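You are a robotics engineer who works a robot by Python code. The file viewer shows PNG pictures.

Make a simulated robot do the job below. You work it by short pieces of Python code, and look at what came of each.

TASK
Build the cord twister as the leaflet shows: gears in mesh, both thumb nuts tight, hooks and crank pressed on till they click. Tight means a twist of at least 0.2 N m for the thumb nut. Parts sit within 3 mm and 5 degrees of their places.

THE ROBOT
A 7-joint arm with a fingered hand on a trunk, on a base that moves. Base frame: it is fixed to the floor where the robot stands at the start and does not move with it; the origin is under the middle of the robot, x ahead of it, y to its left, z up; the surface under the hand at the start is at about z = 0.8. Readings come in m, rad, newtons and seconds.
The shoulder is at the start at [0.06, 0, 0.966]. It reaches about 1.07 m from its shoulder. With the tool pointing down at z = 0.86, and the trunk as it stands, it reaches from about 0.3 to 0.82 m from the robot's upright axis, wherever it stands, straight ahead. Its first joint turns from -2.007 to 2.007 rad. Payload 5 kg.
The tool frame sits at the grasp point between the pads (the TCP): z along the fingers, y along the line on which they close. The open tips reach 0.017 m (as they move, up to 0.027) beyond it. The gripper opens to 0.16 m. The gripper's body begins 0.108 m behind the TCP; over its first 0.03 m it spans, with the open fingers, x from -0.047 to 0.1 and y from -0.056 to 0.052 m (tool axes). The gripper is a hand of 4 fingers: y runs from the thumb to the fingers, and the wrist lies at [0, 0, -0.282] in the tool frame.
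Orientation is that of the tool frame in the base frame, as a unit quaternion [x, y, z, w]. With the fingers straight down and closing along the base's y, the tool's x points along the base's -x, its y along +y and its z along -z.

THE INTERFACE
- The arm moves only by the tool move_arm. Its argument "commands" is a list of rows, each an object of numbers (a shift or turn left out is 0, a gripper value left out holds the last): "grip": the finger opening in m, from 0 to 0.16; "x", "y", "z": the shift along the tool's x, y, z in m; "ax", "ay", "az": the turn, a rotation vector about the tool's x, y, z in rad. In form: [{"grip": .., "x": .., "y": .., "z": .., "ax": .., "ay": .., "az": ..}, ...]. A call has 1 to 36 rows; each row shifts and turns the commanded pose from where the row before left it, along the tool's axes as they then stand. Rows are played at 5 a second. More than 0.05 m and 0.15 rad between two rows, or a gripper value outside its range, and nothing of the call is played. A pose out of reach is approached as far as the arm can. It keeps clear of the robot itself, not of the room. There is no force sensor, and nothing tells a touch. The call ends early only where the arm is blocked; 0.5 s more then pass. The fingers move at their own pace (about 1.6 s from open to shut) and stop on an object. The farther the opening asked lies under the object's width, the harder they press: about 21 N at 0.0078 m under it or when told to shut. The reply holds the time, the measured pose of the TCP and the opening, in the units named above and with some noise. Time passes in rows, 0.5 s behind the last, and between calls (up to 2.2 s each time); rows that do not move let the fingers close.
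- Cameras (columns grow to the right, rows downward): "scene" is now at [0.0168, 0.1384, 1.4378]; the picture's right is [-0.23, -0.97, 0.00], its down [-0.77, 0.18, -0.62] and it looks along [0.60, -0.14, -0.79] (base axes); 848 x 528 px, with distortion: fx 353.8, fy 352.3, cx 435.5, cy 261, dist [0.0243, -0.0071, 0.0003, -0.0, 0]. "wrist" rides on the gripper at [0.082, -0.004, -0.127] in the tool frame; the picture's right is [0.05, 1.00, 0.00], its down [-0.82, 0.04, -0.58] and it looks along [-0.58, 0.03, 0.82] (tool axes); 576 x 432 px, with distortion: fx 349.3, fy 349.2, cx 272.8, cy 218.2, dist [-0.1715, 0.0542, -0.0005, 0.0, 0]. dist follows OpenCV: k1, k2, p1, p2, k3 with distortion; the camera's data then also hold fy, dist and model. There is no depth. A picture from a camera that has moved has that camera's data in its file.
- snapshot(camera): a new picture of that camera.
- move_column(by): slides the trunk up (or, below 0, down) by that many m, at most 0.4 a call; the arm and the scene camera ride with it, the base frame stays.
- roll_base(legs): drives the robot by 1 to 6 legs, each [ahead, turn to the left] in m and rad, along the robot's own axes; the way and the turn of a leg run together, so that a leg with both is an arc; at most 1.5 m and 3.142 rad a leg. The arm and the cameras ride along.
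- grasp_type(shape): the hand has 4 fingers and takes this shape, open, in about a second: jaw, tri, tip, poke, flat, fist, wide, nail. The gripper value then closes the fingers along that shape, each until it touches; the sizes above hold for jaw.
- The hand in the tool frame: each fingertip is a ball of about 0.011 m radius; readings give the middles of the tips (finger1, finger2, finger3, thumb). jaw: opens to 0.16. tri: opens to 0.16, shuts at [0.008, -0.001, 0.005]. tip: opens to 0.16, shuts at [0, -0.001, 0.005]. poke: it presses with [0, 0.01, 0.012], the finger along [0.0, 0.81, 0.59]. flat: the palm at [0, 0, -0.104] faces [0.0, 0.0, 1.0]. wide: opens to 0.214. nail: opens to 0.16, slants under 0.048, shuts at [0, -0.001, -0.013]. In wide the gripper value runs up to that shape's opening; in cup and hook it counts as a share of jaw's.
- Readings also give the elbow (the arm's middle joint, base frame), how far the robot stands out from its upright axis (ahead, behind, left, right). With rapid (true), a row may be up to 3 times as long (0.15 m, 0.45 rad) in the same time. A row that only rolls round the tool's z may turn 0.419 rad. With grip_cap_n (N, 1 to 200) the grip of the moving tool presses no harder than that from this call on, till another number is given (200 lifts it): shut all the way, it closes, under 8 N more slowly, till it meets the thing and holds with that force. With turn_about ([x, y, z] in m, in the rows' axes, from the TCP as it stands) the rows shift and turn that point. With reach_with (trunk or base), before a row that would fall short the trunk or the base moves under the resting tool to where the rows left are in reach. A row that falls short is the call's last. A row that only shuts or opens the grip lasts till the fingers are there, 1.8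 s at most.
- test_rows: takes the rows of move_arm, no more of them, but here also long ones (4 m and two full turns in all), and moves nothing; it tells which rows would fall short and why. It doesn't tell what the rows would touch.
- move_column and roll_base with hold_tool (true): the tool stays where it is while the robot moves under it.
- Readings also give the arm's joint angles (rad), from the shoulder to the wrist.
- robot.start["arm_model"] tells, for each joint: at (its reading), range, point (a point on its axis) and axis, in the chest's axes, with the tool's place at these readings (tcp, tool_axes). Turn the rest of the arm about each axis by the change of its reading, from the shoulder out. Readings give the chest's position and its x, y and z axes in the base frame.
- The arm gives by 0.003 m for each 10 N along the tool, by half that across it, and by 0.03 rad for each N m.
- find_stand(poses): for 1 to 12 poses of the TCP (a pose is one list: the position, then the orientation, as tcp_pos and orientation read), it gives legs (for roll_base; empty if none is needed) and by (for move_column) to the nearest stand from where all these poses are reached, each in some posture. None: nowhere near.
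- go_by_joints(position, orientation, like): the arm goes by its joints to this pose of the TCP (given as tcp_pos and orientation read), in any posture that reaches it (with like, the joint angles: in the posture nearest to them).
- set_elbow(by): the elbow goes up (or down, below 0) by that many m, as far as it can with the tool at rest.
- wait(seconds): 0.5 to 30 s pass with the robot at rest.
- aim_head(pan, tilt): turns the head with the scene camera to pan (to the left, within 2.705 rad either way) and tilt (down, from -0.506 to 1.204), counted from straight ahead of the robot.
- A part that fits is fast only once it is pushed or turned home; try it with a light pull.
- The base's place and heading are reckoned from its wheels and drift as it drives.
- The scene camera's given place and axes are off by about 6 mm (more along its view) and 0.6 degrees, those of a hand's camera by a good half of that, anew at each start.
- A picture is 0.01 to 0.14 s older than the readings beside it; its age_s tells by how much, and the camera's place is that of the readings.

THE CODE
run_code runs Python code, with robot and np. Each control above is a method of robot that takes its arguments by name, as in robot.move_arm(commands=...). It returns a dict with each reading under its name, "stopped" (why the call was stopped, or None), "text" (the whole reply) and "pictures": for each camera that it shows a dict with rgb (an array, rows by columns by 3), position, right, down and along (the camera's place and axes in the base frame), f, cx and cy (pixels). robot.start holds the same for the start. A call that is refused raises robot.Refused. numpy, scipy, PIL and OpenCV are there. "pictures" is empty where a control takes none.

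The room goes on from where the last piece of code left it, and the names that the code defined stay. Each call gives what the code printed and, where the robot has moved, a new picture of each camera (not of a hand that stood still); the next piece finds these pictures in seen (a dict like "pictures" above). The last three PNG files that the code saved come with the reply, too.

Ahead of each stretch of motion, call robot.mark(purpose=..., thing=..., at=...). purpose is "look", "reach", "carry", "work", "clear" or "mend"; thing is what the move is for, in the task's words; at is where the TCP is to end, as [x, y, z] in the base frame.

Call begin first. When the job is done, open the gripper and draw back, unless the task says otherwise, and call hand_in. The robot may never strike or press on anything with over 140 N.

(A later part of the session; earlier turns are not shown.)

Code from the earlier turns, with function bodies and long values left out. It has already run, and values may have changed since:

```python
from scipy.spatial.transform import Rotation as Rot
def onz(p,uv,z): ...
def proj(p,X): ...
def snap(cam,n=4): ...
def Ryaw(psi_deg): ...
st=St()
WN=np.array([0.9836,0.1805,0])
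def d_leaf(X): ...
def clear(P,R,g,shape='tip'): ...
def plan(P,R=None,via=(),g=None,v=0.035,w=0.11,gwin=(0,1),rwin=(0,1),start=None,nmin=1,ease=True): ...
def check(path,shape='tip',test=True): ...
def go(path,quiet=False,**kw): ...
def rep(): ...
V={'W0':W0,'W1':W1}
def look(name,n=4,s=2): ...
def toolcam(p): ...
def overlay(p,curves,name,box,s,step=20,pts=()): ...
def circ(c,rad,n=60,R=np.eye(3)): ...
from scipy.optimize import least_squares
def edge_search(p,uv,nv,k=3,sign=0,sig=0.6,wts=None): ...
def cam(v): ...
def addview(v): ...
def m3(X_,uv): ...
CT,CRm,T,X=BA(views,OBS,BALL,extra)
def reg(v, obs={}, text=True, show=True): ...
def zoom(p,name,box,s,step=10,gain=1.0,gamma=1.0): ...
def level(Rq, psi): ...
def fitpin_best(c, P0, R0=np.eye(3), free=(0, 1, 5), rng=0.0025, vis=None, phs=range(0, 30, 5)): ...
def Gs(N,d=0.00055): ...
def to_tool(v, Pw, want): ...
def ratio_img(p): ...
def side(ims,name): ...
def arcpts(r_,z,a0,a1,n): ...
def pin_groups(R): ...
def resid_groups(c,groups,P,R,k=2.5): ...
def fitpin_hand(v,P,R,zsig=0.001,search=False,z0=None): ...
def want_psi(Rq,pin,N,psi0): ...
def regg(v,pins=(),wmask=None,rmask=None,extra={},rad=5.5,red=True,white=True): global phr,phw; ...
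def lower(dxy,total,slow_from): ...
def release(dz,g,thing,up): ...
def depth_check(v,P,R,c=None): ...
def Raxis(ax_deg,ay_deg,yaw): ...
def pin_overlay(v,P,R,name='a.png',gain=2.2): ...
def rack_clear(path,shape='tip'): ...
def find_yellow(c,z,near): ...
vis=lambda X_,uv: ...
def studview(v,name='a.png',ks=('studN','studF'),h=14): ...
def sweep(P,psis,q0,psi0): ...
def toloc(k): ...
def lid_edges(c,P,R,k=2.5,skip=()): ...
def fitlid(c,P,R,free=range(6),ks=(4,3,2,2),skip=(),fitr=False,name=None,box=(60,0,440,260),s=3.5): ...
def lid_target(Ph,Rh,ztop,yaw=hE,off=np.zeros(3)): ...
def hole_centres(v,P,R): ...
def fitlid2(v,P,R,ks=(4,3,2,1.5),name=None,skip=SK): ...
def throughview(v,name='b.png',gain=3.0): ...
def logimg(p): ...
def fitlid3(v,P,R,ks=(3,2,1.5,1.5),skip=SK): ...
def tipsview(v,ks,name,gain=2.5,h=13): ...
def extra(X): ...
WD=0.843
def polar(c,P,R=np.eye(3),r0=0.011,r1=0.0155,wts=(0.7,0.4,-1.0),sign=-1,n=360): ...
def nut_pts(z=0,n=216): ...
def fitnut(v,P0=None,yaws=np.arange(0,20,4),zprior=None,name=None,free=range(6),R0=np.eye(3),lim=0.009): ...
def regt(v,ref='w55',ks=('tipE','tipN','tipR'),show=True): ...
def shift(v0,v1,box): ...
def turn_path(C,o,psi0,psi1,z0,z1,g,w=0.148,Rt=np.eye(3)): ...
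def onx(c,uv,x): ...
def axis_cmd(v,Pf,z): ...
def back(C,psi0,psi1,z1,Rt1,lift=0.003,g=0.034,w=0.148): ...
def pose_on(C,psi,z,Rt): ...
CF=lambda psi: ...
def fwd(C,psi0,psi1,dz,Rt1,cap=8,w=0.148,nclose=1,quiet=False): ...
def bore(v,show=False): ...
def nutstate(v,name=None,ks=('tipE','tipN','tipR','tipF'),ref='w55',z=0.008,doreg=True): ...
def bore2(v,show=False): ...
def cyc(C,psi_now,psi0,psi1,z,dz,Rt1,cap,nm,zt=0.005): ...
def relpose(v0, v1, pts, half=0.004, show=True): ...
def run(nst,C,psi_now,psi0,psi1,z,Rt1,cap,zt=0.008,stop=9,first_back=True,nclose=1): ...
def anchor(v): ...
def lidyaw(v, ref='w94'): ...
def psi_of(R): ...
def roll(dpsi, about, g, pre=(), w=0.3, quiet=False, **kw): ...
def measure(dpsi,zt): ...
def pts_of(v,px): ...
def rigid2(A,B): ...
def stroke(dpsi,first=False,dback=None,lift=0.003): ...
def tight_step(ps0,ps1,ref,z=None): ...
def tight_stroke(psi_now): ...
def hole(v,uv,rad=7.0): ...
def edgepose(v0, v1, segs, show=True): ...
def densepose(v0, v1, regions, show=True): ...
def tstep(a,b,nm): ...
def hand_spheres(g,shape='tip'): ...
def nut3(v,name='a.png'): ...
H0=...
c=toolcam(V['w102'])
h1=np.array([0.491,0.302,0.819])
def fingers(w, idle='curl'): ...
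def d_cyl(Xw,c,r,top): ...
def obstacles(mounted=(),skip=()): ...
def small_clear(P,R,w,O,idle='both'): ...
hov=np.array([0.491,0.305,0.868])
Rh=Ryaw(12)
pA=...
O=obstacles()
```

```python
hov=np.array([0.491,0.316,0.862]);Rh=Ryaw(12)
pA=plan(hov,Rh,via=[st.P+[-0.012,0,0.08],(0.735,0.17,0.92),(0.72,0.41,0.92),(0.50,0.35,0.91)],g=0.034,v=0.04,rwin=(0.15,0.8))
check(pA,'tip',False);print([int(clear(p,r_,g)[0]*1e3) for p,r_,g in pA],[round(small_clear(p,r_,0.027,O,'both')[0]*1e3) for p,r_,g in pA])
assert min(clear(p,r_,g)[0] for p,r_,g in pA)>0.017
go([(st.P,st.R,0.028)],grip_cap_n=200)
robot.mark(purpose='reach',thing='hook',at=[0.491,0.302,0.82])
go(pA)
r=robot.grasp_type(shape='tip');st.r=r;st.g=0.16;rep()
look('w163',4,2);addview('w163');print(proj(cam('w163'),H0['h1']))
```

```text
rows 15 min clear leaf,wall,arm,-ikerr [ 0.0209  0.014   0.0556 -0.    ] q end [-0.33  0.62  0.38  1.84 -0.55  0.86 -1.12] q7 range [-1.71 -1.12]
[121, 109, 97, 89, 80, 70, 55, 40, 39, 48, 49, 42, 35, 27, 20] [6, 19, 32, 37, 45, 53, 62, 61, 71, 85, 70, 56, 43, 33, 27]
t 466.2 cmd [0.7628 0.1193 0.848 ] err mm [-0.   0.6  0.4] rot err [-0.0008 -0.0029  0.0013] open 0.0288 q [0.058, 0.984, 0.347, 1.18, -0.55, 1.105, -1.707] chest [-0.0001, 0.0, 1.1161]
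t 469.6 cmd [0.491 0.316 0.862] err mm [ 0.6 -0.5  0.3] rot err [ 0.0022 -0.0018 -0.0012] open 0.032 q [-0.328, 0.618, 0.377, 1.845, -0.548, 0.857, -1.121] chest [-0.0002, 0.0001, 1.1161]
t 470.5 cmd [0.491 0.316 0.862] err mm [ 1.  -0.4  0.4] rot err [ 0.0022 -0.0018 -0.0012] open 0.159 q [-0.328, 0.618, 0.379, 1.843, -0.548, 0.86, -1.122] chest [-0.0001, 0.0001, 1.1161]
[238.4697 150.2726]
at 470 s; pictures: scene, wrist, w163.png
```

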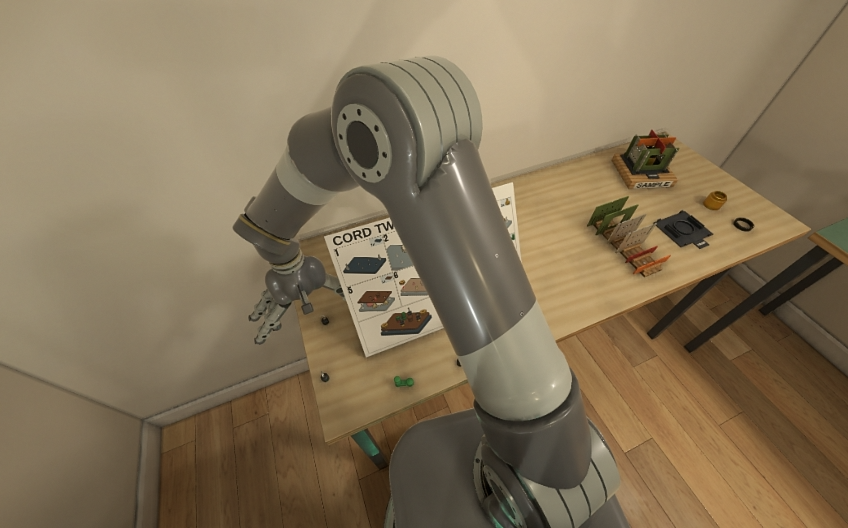

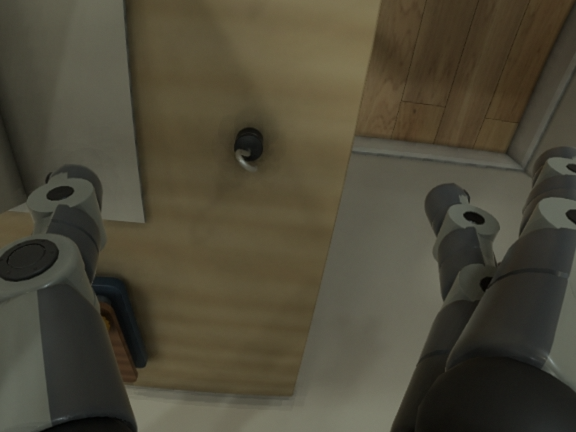

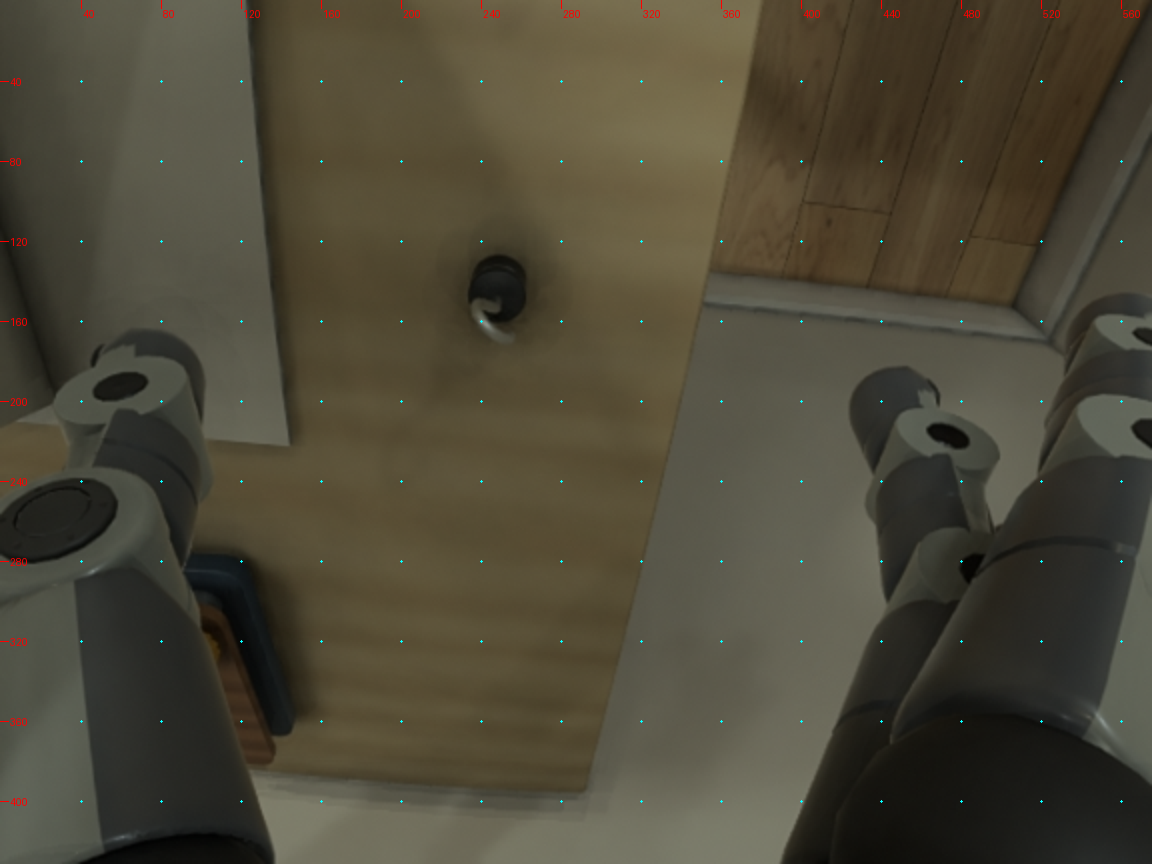

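```python
p=snap('wrist',12);V['w163']['rgb']=p['rgb']
zoom(V['w163'],'a.png',(220,115,276,180),16,5,gamma=0.55)
c=cam('w163');print(c['position'],T['w163'][0]-st.P)
print(onz(c,np.array([249.,127.]),0.7993),onz(c,np.array([248,147.]),0.815))
```

```text
[0.4113 0.298  0.9876] [ 0.0004 -0.0007  0.0004]
[0.4824 0.3029 0.7993] [0.4876 0.3045 0.815 ]
at 470 s; pictures: a.png
```

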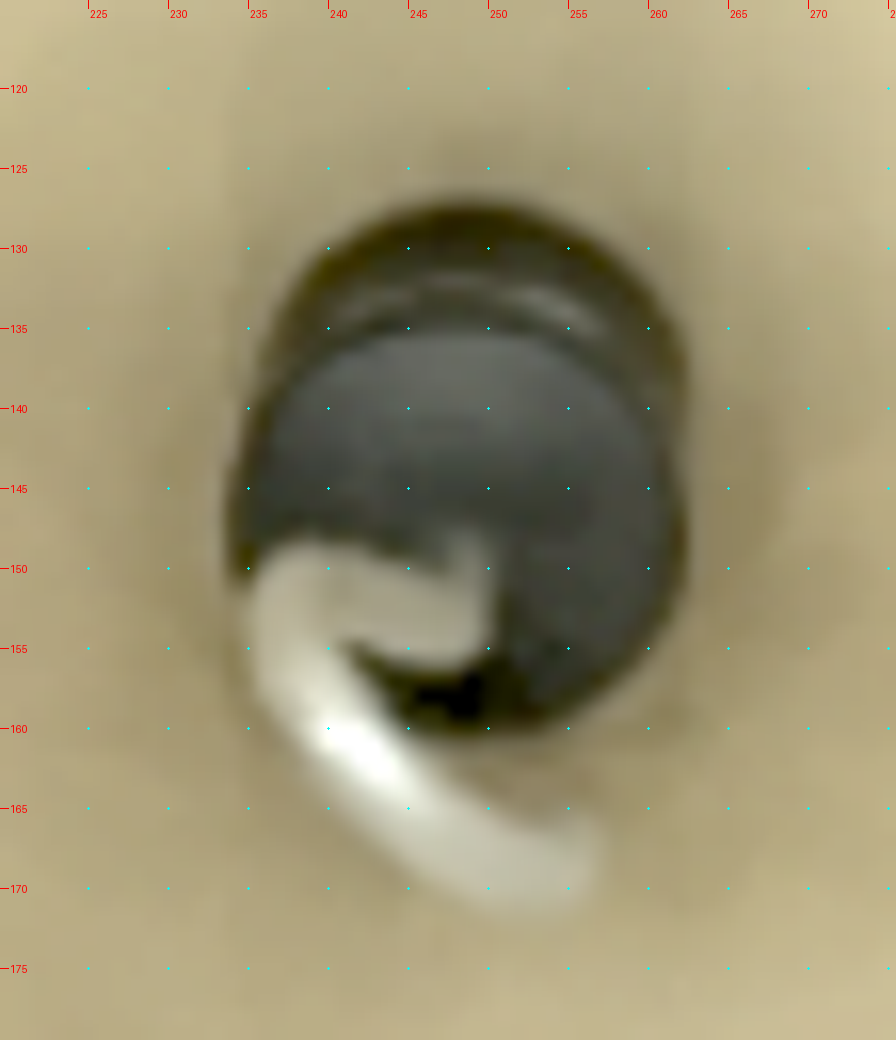

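```python
def fit_barrel(c,P0,r=0.0075,h=0.014,R=np.eye(3),free=(0,1,3,4),name='a.png',k=2.0,it=5,ok_uv=None,far=True,rim=True,box=30,gam=0.55):
    # P0: middle of the foot; silhouette of the foot's near arc, the top's far arc and the top's near rim
    x0=np.array([*P0,r,h,0,0.]);free=list(free)
    t=np.linspace(0,2*np.pi,72,endpoint=False);e=np.c_[np.cos(t),np.sin(t),0*t]
    def pts(x,i,top):
        Rx=Rot.from_rotvec([x[5],x[6],0]).as_matrix()@R
        return x[:3]+(x[3]*e[i]+[0,0,x[4]*top])@Rx.T
    x=x0.copy()
    for n in range(it):
        d=R.T@(c['position']-x[:3]);d[2]=0;d/=np.linalg.norm(d);cs=e@d;D=[]
        sets=[(np.where(cs>0.12)[0],0,1,1.5)]+([(np.where(cs<-0.05)[0],1,1,1.5)] if far else [])+([(np.where(cs>0.6)[0],1,-1,0.5)] if rim else [])
        for i,top,sg,gm in sets:
            uv=proj(c,pts(x,i,top));x2=x.copy();x2[3]+=1e-4;o=proj(c,pts(x2,i,top))-uv
            tg=proj(c,pts(x,(i+1)%72,top))-proj(c,pts(x,i-1,top));tg/=np.linalg.norm(tg,axis=1,keepdims=True);nv=np.c_[tg[:,1],-tg[:,0]];nv*=np.sign((o*nv).sum(1))[:,None]
            ed,g,s=edge_search(c,uv,nv,k if n<2 else 1.3,sg,wts=(0.7,0.5,-0.5) if sg>0 else None);ok=g>gm
            if ok_uv is not None: ok&=ok_uv(uv)
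            D.append((i[ok],top,ed[ok],nv[ok],sg))
        def f(y):
            z=x.copy();z[free]=y;return np.concatenate([((proj(c,pts(z,i,top))-ed)*nv).sum(1)*(1 if sg>0 else 0.5) for i,top,ed,nv,sg in D if len(i)])
        so=least_squares(f,x[free],loss='soft_l1',f_scale=0.25,x_scale=[0.001 if j<5 else 0.05 for j in free]);x[free]=so.x
    u=proj(c,x[:3]+R@[0,0,x[4]*0.8]).astype(int);q=dict(c);sub=c['rgb'][max(u[1]-box,0):u[1]+box,max(u[0]-box,0):u[0]+box];q['rgb']=(np.clip(c['rgb']/np.percentile(sub,99),0,1)**gam*255).astype(np.uint8)
    if name: overlay(q,[pts(x,i,top) for i,top,_,_,_ in D if len(i)],name,(u[0]-box,u[1]-box,u[0]+box,u[1]+box),int(420/box),10)
    print('foot mm',np.round(x[:3]*1e3,2),'r',round(x[3]*1e3,2),'h',round(x[4]*1e3,2),'tilt deg',np.round(np.degrees(x[5:]),1),'n',[len(d[0]) for d in D],'rms',round(float(np.sqrt(np.mean(so.fun**2))),2))
    return x
xh=fit_barrel(cam('w163'),[0.4895,0.3045,0.7993])
```

```text
foot mm [489.89 304.72 799.3 ] r 7.74 h 12.24 tilt deg [0. 0.] n [33, 27, 21] rms 0.21
at 470 s; pictures: a.png
```

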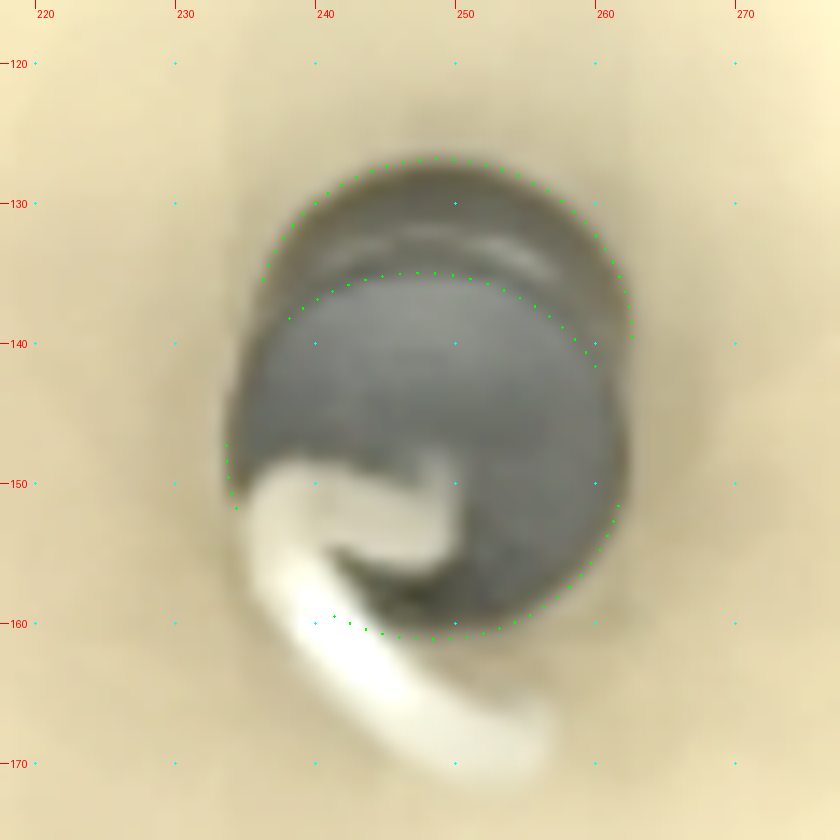

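```python
print(V['w102']['cmd'][0],V['w102']['r']['tcp_pos'],np.round(V['w102']['cmd'][1].T@[0,0,-1],3))
Pg=to_tool('w163',[xh[0],xh[1],0.7993],[0,-0.001,0.0225]);print(Pg)
pB=plan(Pg,Rh,via=[(Pg[0],Pg[1]+0.002,0.85)],g=0.028,nmin=8,gwin=(0,0.85))
check(pB,'tip',False)
go(pB);look('w164',8,2);addview('w164')
xh2=fit_barrel(cam('w164'),xh[:3],xh[3],xh[4],box=35)
print(T['w164'][1].T@(xh2[:3]-T['w164'][0]))
```

```text
[ 0.349  -0.1072  0.8182] [0.349, -0.1074, 0.818] [ 0. -0.  1.]
[0.4893 0.3064 0.8214]
rows 8 min clear leaf,wall,arm,-ikerr [ 0.0155  0.2326  0.0262 -0.    ] q end [-0.34  0.68  0.35  1.87 -0.56  0.76 -1.07] q7 range [-1.12 -1.07]
t 472.6 cmd [0.4893 0.3064 0.8214] err mm [ 0.8 -1.   0.9] rot err [ 0.0022 -0.0018 -0.0012] open 0.0644 q [-0.337, 0.681, 0.349, 1.869, -0.559, 0.759, -1.073] chest [-0.0001, 0.0, 1.1161]
foot mm [490.31 304.98 799.3 ] r 7.83 h 11.71 tilt deg [0. 0.] n [33, 31, 21] rms 0.24
[-0.0002 -0.0016  0.0226]
at 473 s; pictures: scene, wrist, w164.png, a.png
```

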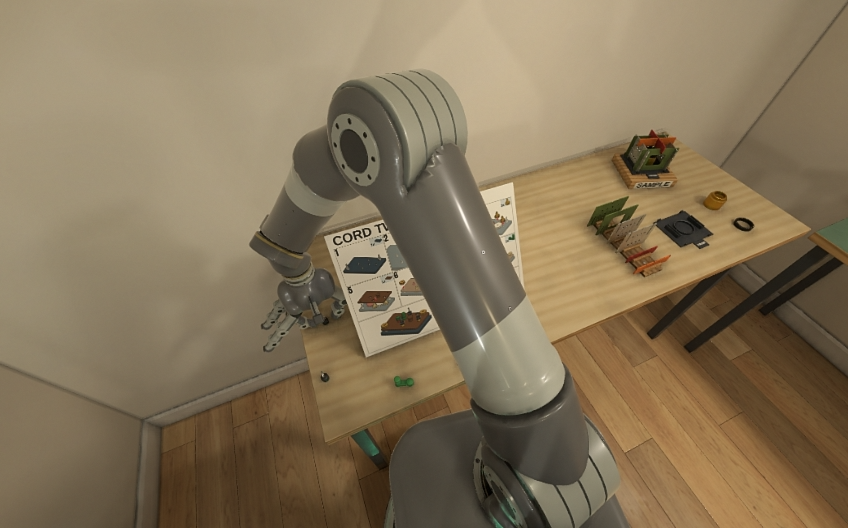

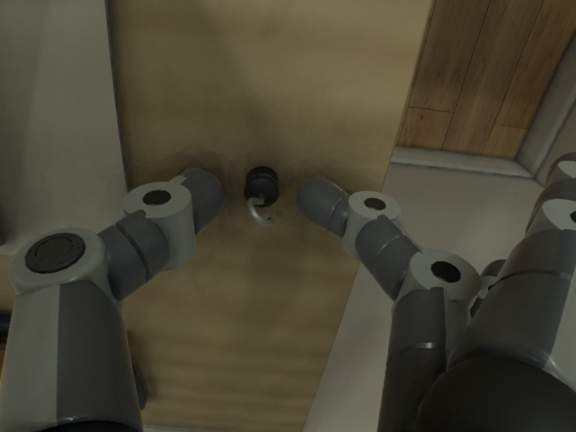

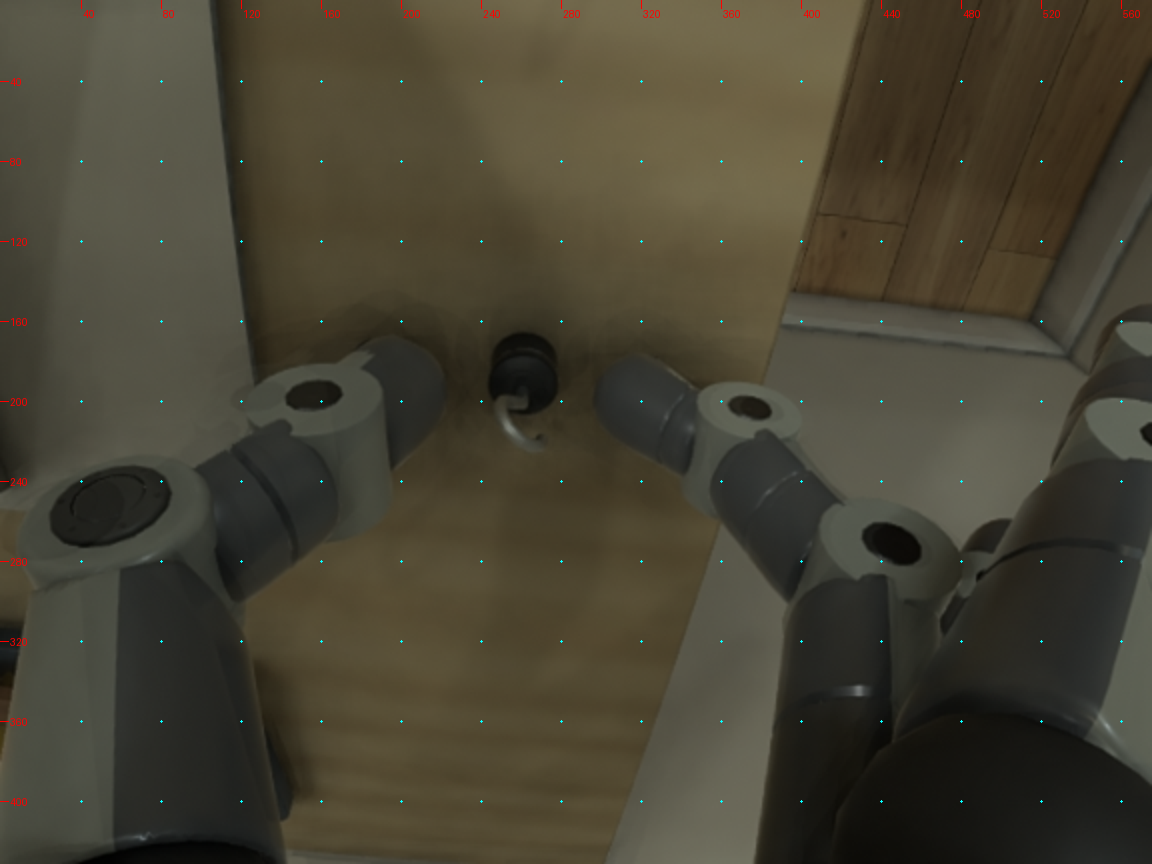

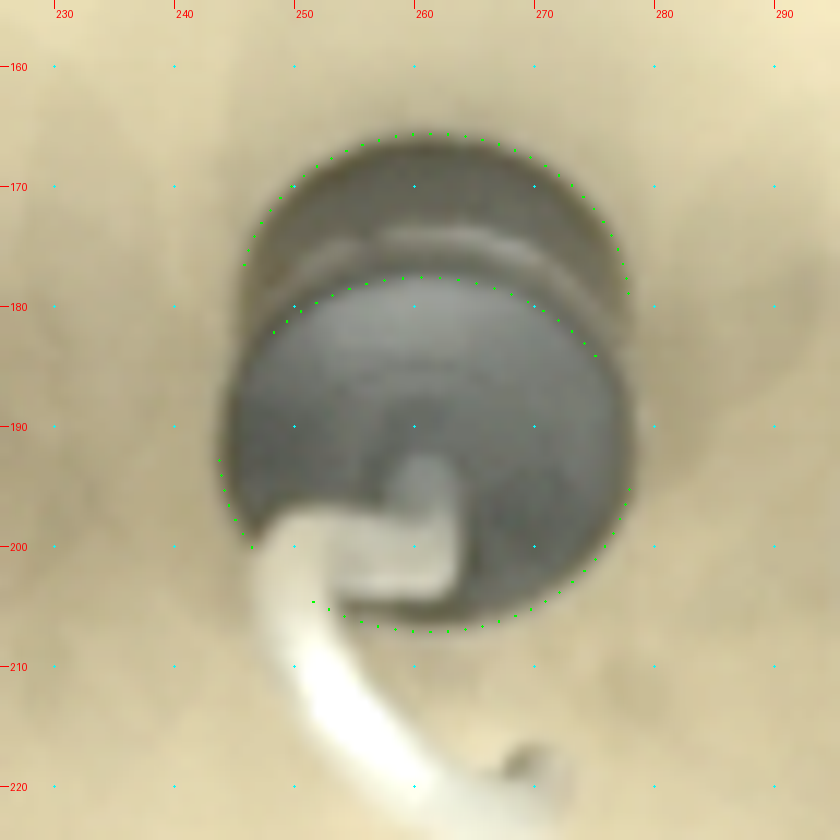

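```python
Pg=to_tool('w164',xh2[:3],[0,-0.0012,0.0185]);print(Pg,st.P)
go([((st.P+Pg)/2,st.R,0.024),(Pg,st.R,0.020)],quiet=True)
go([(Pg,st.R,0.0)],grip_cap_n=6)
look('w165',8,0);addview('w165');print(st.r['fingertips'])
def freeuv(v,rs=(27,31)):
    c=toolcam(V[v]);ft=np.array(V[v]['r']['fingertips'])[[1,3]];fu=proj(c,ft)
    return lambda uv:(np.linalg.norm(uv[:,None]-fu[None],axis=2)>np.array(rs)).all(1)
FLIP=np.diag([1.,-1,-1])
xt=fit_barrel(toolcam(V['w165']),[0,-0.0012,0.0188],0.0078,0.012,R=FLIP,free=(0,1,5,6),ok_uv=freeuv('w165',(24,29)),box=45)
```

```text
[0.4896 0.306  0.8173] [0.4893 0.3064 0.8214]
t 474.9 cmd [0.4896 0.306  0.8173] err mm [ 1.4 -0.2  1.4] rot err [ 0.0024 -0.0038 -0.0012] open 0.0183 q [-0.339, 0.688, 0.346, 1.868, -0.562, 0.752, -1.068] chest [-0.0003, 0.0, 1.1161]
[[0.03, 0.107, -0.0008], [0.0005, 0.0132, 0.0044], [-0.0303, 0.1079, -0.0021], [0.0003, -0.0221, 0.0031]]
foot mm [-0.06 -3.28 18.8 ] r 7.8 h 12.0 tilt deg [ 2.5 -2.1] n [34, 18, 10] rms 0.35
at 475 s; pictures: scene, wrist, a.png
```

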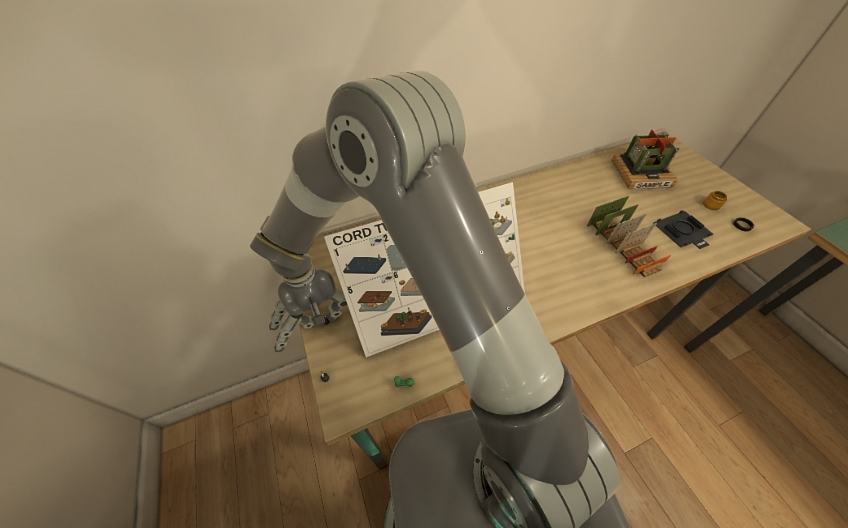

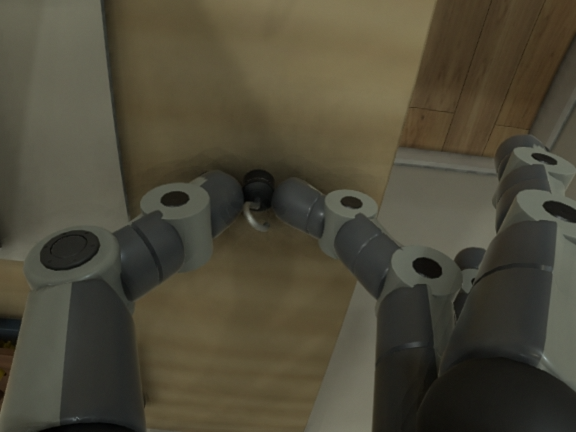

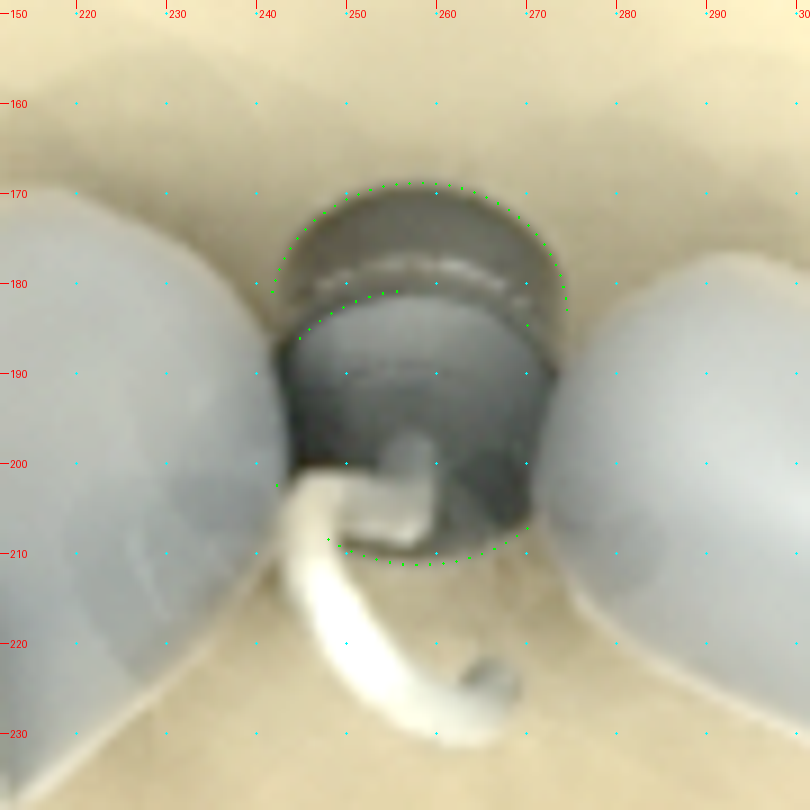

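```python
robot.mark(purpose='carry',thing='hook',at=[float(X['tipF'][0]),float(X['tipF'][1]),0.857])
go([(st.P+[0,0,0.002],st.R,0.0),(st.P+[0,0,0.005],st.R,0.0)])
look('w166',8,0);addview('w166');print(st.r['fingertips'])
xt=fit_barrel(toolcam(V['w166']),[0,-0.0022,0.0188],0.0078,0.012,R=FLIP,free=(0,1,2,5,6),ok_uv=freeuv('w166',(24,29)),box=45,k=3)
```

```text
t 475.8 cmd [0.4896 0.306  0.8223] err mm [ 0.5  0.  -0.1] rot err [ 0.0024 -0.0038 -0.0012] open 0.0166 q [-0.335, 0.679, 0.351, 1.866, -0.559, 0.763, -1.075] chest [-0.0001, 0.0001, 1.1161]
[[0.0299, 0.0983, 0.0035], [0.0006, 0.0132, 0.0048], [-0.03, 0.0965, 0.0042], [0.0001, -0.0213, 0.0031]]
foot mm [-0.99 -4.11 21.85] r 7.8 h 12.0 tilt deg [4.9 0.9] n [34, 15, 21] rms 0.17
at 476 s; pictures: scene, wrist, a.png
```

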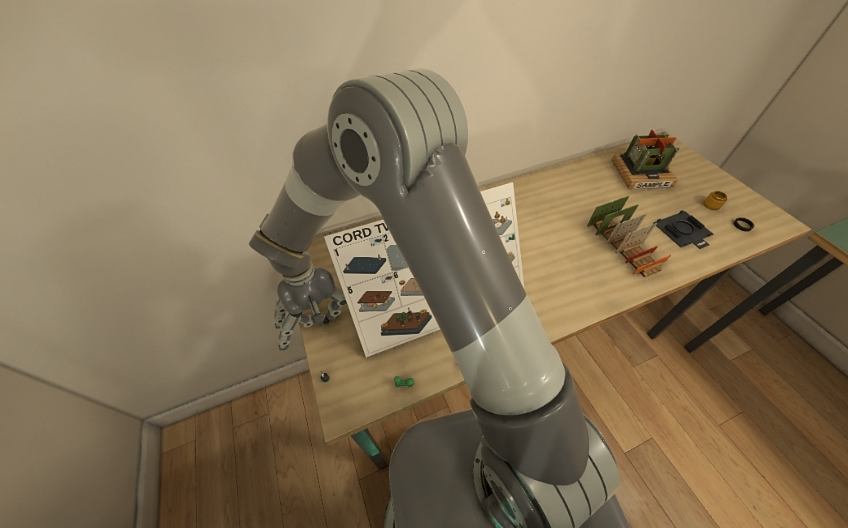

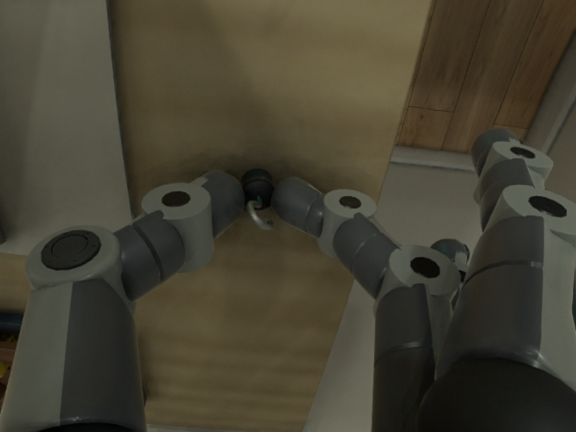

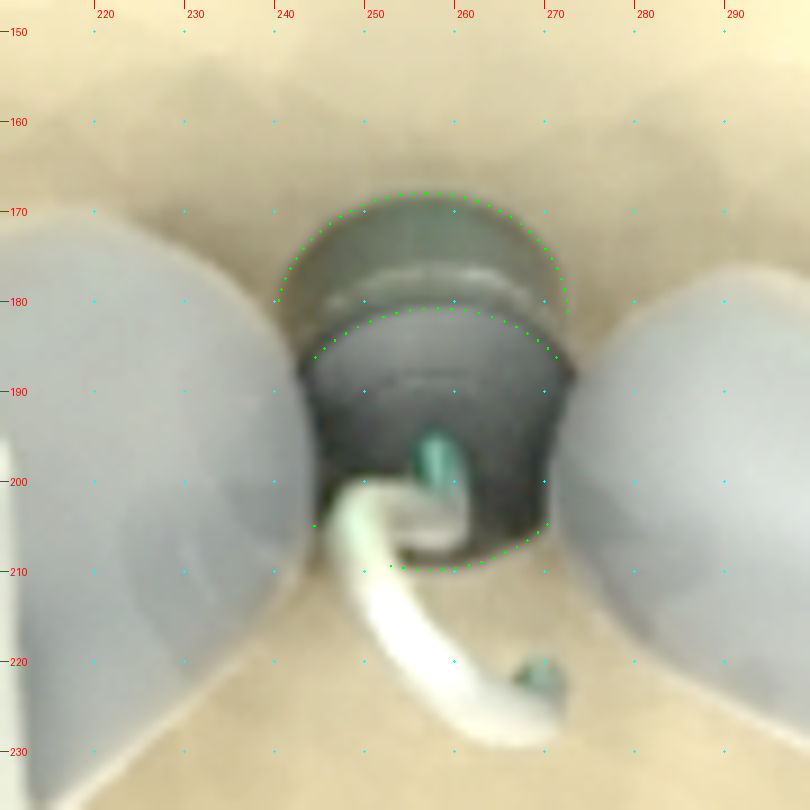

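```python
r=robot.wait(seconds=2.0);st.r=r
look('w167',8,0);addview('w167');print(st.r['fingertips'],st.r['opening'])
xt=fit_barrel(toolcam(V['w167']),[0,-0.0035,0.0195],0.0078,0.012,R=FLIP,free=(0,1,5,6),ok_uv=freeuv('w167',(24,29)),box=45,k=3)
xt=fit_barrel(toolcam(V['w166']),[0,-0.0035,0.0195],0.0078,0.012,R=FLIP,free=(0,1,5,6),ok_uv=freeuv('w166',(24,29)),box=45,k=3,name=None)
```

```text
[[0.03, 0.0973, 0.0038], [0.0006, 0.0132, 0.0048], [-0.0299, 0.0941, 0.0047], [0.0001, -0.0213, 0.0031]] 0.0171
foot mm [ 0.17 -4.03 19.5 ] r 7.8 h 12.0 tilt deg [3.4 0.1] n [34, 14, 22] rms 0.3
foot mm [ 0.19 -4.04 19.5 ] r 7.8 h 12.0 tilt deg [4.6 0. ] n [34, 15, 21] rms 0.31
at 478 s; pictures: scene, wrist, a.png
```

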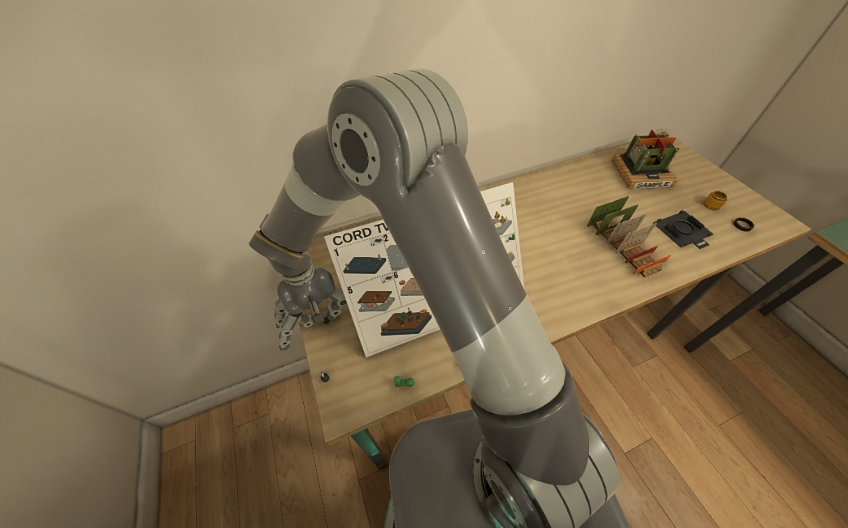

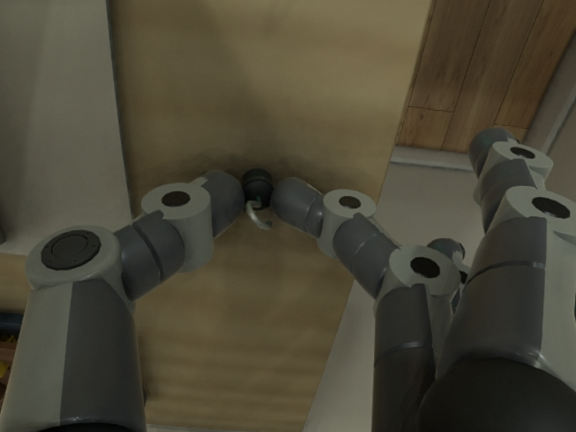

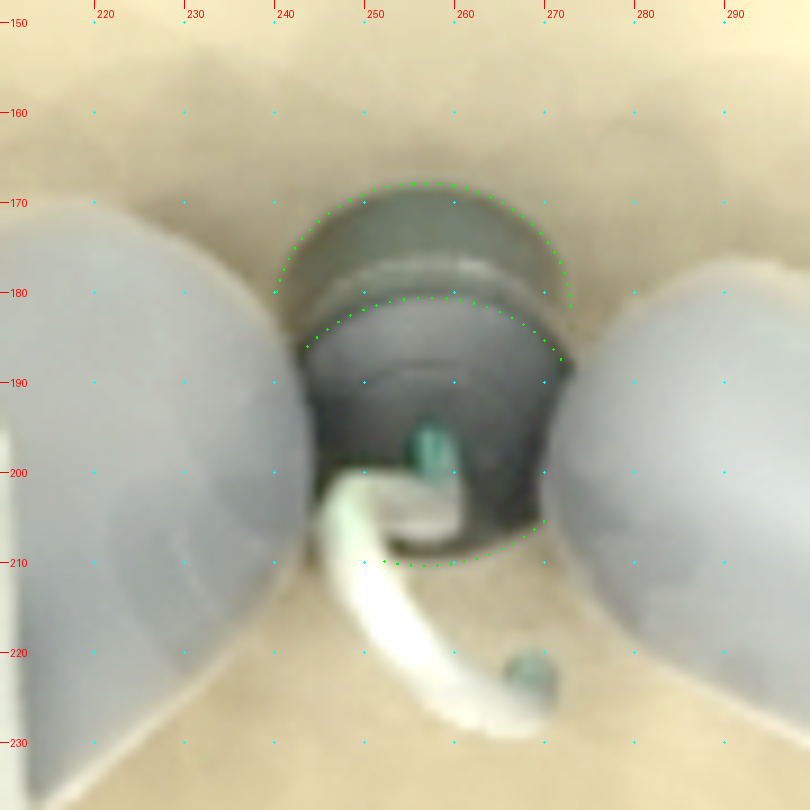

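```python
def Rq_of(x): return Rot.from_rotvec([x[5],x[6],0]).as_matrix()
foot=np.array([0.0001,-0.004,0.0195]);Rq=Rot.from_rotvec([np.radians(3.4),0,0]).as_matrix();print(Rq[:,2])
Rp=level(Rq,2)
Ph=np.r_[X['tipF'][:2],0.8443+0.017]-Rp@foot;print(Ph)
pC=plan(Ph,Rp,via=[st.P+[0,0.035,0.07],(0.66,0.41,0.91),(0.72,0.24,0.92),Ph+[0,0,0.025]],v=0.035,rwin=(0.25,0.9))
check(pC,'tip',False);O=obstacles()
print([int(clear(p,r_,0.017)[0]*1e3) for p,r_,g in pC],[round(small_clear(p,r_,0.016,O,'curl')[0]*1e3) for p,r_,g in pC])
Pf=np.r_[X['tipF'][:2],0.8368]-Rp@foot;print(small_clear(Pf,Rp,0.013,obstacles((),'F'),'curl'),small_clear(Pf,Rp,0.026,obstacles((),'F'),'both'),clear(Pf,Rp,0.026))
assert min(clear(p,r_,0.017)[0] for p,r_,g in pC)>0.014
go(pC);look('w168',8,2);addview('w168');tipsview('w168',['tipF','tipE','tipN','tipR'],'b.png')
xt=fit_barrel(toolcam(V['w168']),foot,0.0078,0.012,R=FLIP,free=(0,1,5,6),ok_uv=freeuv('w168',(24,29)),box=45,k=2)
```

```text
[ 0.     -0.0593  0.9982]
[0.7284 0.1688 0.881 ]
rows 15 min clear leaf,wall,arm,-ikerr [ 0.0198  0.0269  0.0347 -0.    ] q end [-0.04  0.92  0.32  1.2  -0.56  1.23 -1.59] q7 range [-1.59 -1.08]
[19, 26, 35, 43, 50, 52, 46, 44, 49, 62, 72, 80, 85, 89, 94] [34, 39, 49, 61, 73, 87, 75, 62, 55, 55, 44, 40, 32, 23, 15]
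(np.float64(0.0060057095863394645), 'knob') (np.float64(0.0050106948025131805), 'knob') (np.float64(0.10723163501175623), np.float64(0.026971633633609562))
t 481.3 cmd [0.7284 0.1688 0.881 ] err mm [ 0.5 -1.2  0.5] rot err [ 0.0008 -0.0031  0.003 ] open 0.0157 q [-0.042, 0.92, 0.319, 1.203, -0.564, 1.227, -1.595] chest [-0.0001, -0.0001, 1.1161]
tipF [256.4 165.7]
tipE [135.  125.4]
tipN [233.8  36.2]
tipR [318.3  95.6]
foot mm [ 0.01 -2.51 19.5 ] r 7.8 h 12.0 tilt deg [-11.2  -2.1] n [31, 18, 12] rms 0.28
at 481 s; pictures: scene, wrist, w168.png, b.png, a.png
```

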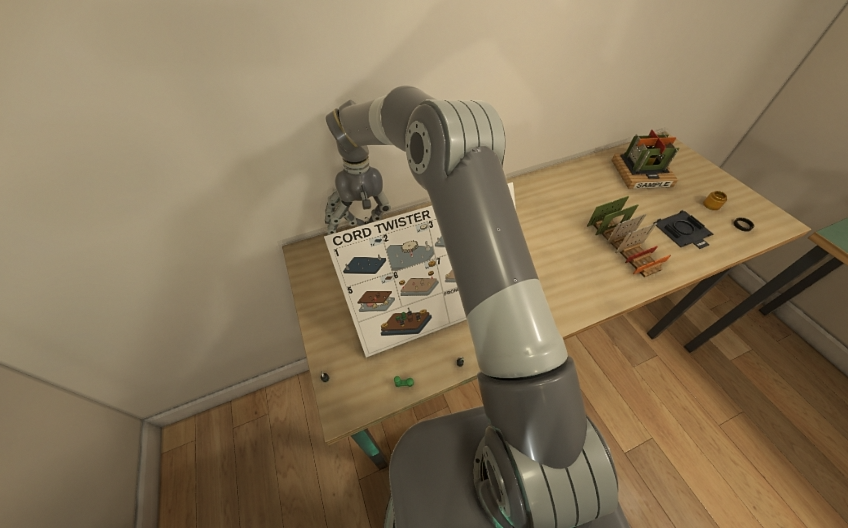

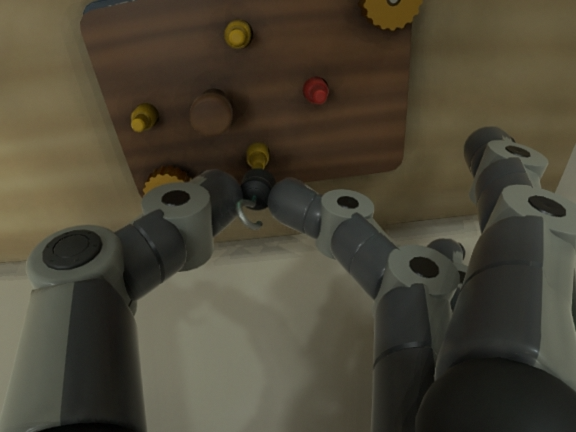

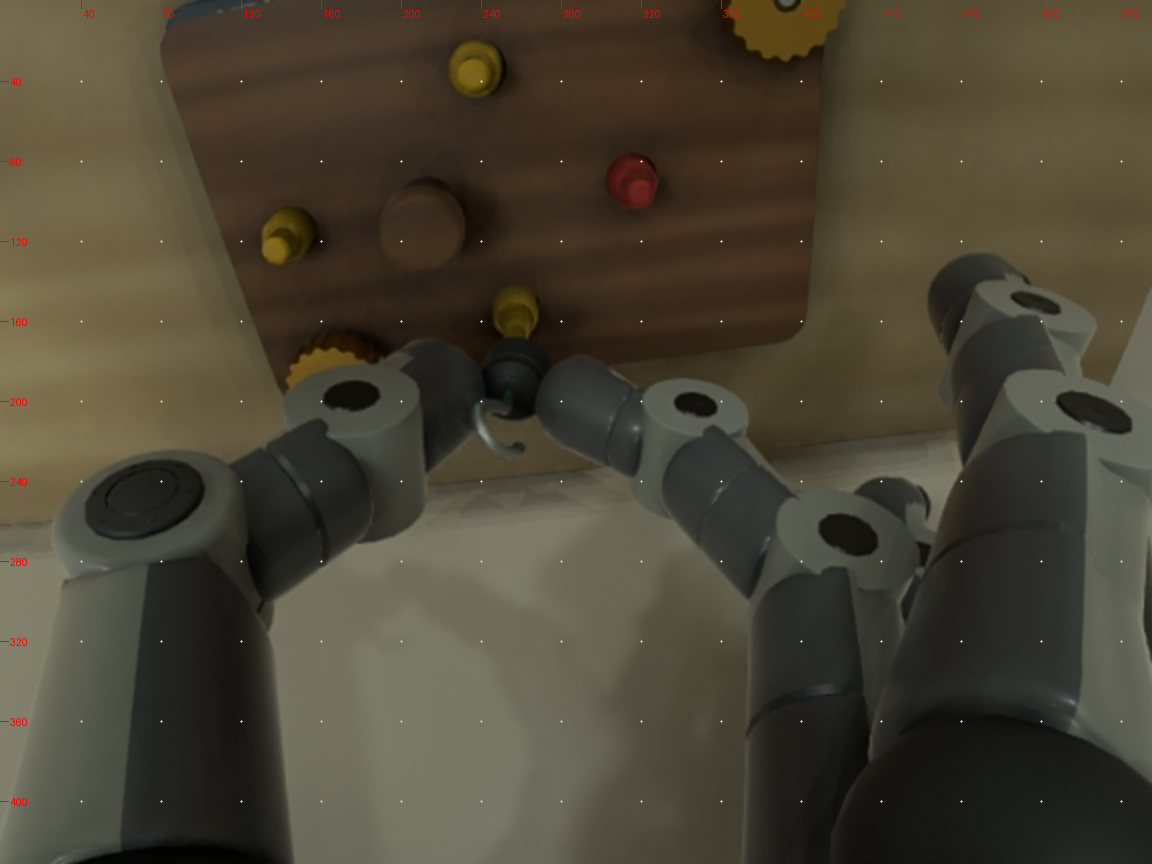

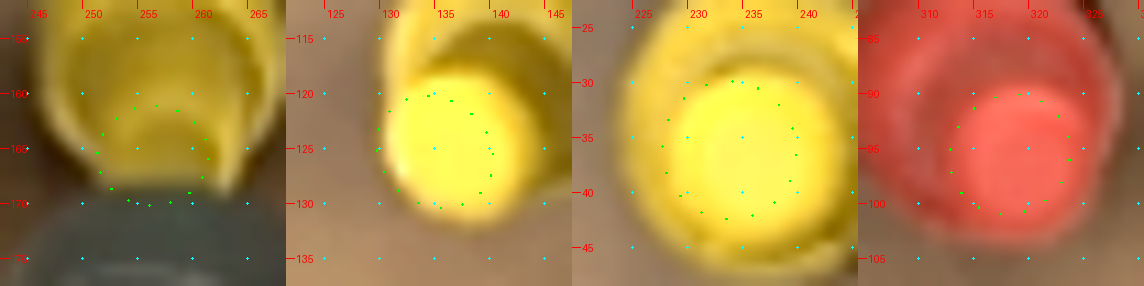

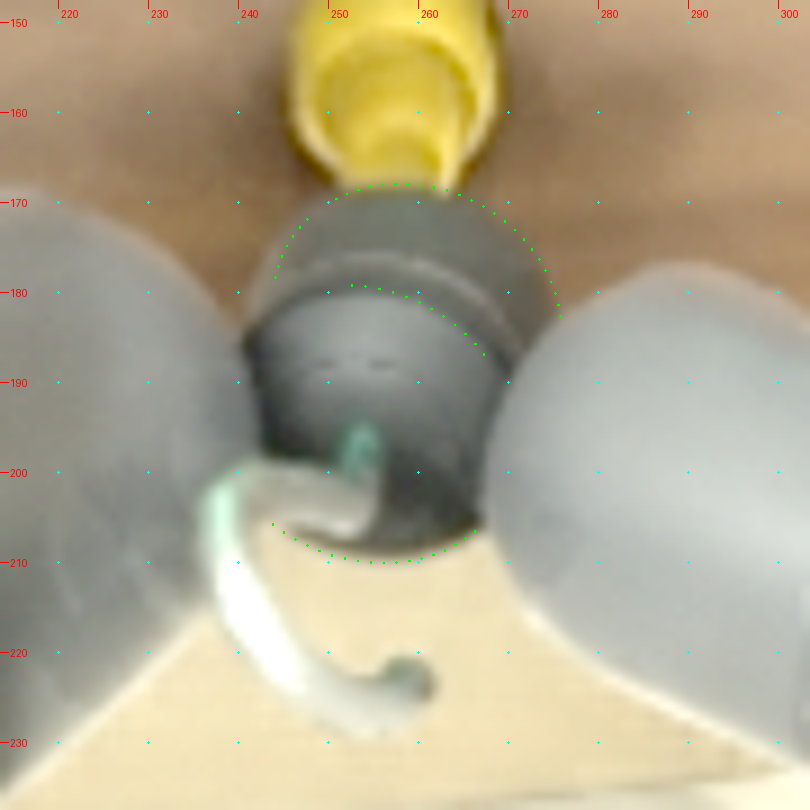

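```python
print(V['w168']['r']['fingertips'])
look('w169',8,0)
reg('w169',{'tipE':np.array([136.6,125.4]),'tipN':np.array([235.8,36.7]),'tipR':np.array([319.3,96.0])},text=False)
print(proj(cam('w169'),X['tipF']))
c=toolcam(V['w169']);q=dict(c);q['rgb']=(np.clip(c['rgb']/255*2.2,0,1)**0.7*255).astype(np.uint8)
def hook_curves(foot,ax,ay=0,r=0.0076):
    Rq=Rot.from_rotvec(np.radians([ax,ay,0])).as_matrix()
    return [circ(foot,r,48,Rq),circ(np.array(foot)+Rq@[0,0,-0.012],r,48,Rq),np.array(foot)+np.outer(np.linspace(-0.012,-0.018,5),Rq[:,2])]
Pw,Rw=T['w169'];tF=Rw.T@(X['tipF']-Pw);dn=Rw.T@[0,0,-1];print(tF)
overlay(q,hook_curves([-0.0004,-0.0032,0.0203],-6.5)+[circ(tF+dn*0.001,0.0035,30),circ(tF+dn*0.0085,0.006,40)],'a.png',(225,138,290,235),11,10)
```

```text
[[0.03, 0.0953, 0.0051], [-0.0005, 0.0118, 0.0036], [-0.0301, 0.0938, 0.0033], [-0.0005, -0.0219, 0.0044]]
reg ['tipE', 'tipN', 'tipR'] shift mm [-0.22 -0.65  0.4  -0.06  0.12  0.81] res [ 0.1  0.  -0.3 -0.   0.2 -0. ] pose-cmd [ 0.04 -0.9   0.69]
[257.6276 165.7842]
[ 0.0002 -0.0042  0.0372]
at 481 s; pictures: a.png
```

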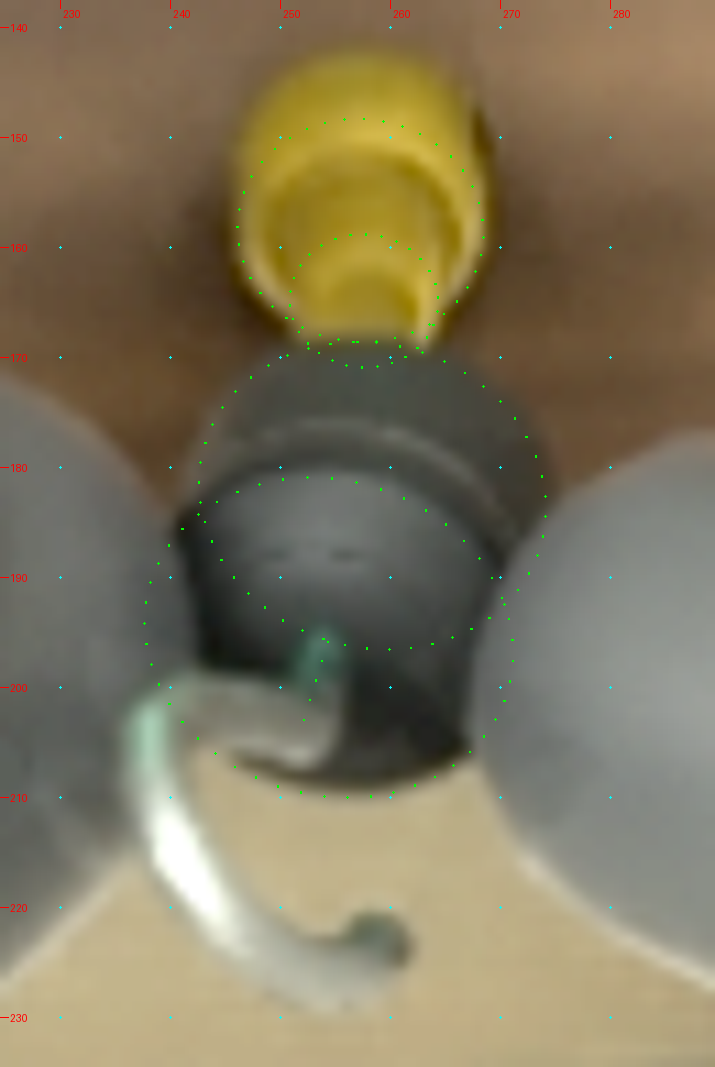

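```python
def aim(v,foot,Rnew,target):
    # command that puts the held foot (tool frame) at the world target, with the pose error seen in view v
    P,R=T[v];Pc,Rc_=V[v]['cmd'];E=R@Rc_.T
    return np.array(target)-E@Rnew@foot-(P-Pc)
foot=np.array([-0.0001,-0.0033,0.0197]);Rq=Rot.from_rotvec([np.radians(-6.0),0,0]).as_matrix()
Rp=level(Rq,2);Pn=aim('w169',foot,Rp,np.r_[X['tipF'][:2],0.8463]);print(Pn)
Pf=Pn-[0,0,0.0095];print(small_clear(Pf,Rp,0.013,obstacles((),'F'),'curl'),small_clear(Pf,Rp,0.026,obstacles((),'F'),'both'),clear(Pf,Rp,0.026))
S=fingers(0.013,'curl');print('lowest',((S[:,:3]@Rp.T+Pf)[:,2]-S[:,3]).min())
pD=plan(Pn,Rp,nmin=4,v=0.006,w=0.06);go(pD)
look('w170',8,0);addview('w170');print(st.r['fingertips']);tipsview('w170',['tipE','tipN','tipR'],'b.png',gain=1.8)
def hookview(v,foot,ax,ay,k,name='a.png',gain=2.2):
    c=toolcam(V[v]);q=dict(c);q['rgb']=(np.clip(c['rgb']/255*gain,0,1)**0.7*255).astype(np.uint8)
    Pw,Rw=T[v];tF=Rw.T@(X['tip'+k]-Pw);dn=Rw.T@[0,0,-1];Rl=Rw.T
    overlay(q,hook_curves(foot,ax,ay)+[circ(tF+dn*0.0085,0.006,40,Rl),circ(tF+dn*0.0163,0.006,40,Rl)],name,(225,145,295,240),11,10)
    fw=Pw+Rw@foot;print('foot - tip mm',np.round((fw-X['tip'+k])*1e3,2),'hook axis in world deg',np.round(np.degrees(Rw@Rot.from_rotvec(np.radians([ax,ay,0])).as_matrix()[:,2])[:2],1))
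hookview('w170',foot,-6.5,0,'F')
```

```text
[0.728  0.1722 0.8649]
(np.float64(0.006883439347014065), 'knob') (np.float64(0.005436711739373178), 'knob') (np.float64(0.10976958931277583), np.float64(0.02315019326279523))
lowest 0.8285586314549508
t 482.5 cmd [0.728  0.1722 0.8649] err mm [ 1.  -0.3  0.2] rot err [ 0.0007 -0.0001  0.0011] open 0.0157 q [-0.169, 0.96, 0.225, 1.145, -0.679, 1.292, -1.511] chest [-0.0002, 0.0, 1.1161]
[[0.03, 0.0953, 0.0051], [-0.0005, 0.0118, 0.0036], [-0.0301, 0.0938, 0.0033], [-0.0005, -0.0219, 0.0044]]
tipE [133.  130.2]
tipN [232.3  40.7]
tipR [325.2 108.9]
foot - tip mm [0.39 0.86 1.38] hook axis in world deg [-0.1  0.6]
at 483 s; pictures: scene, wrist, b.png, a.png
```

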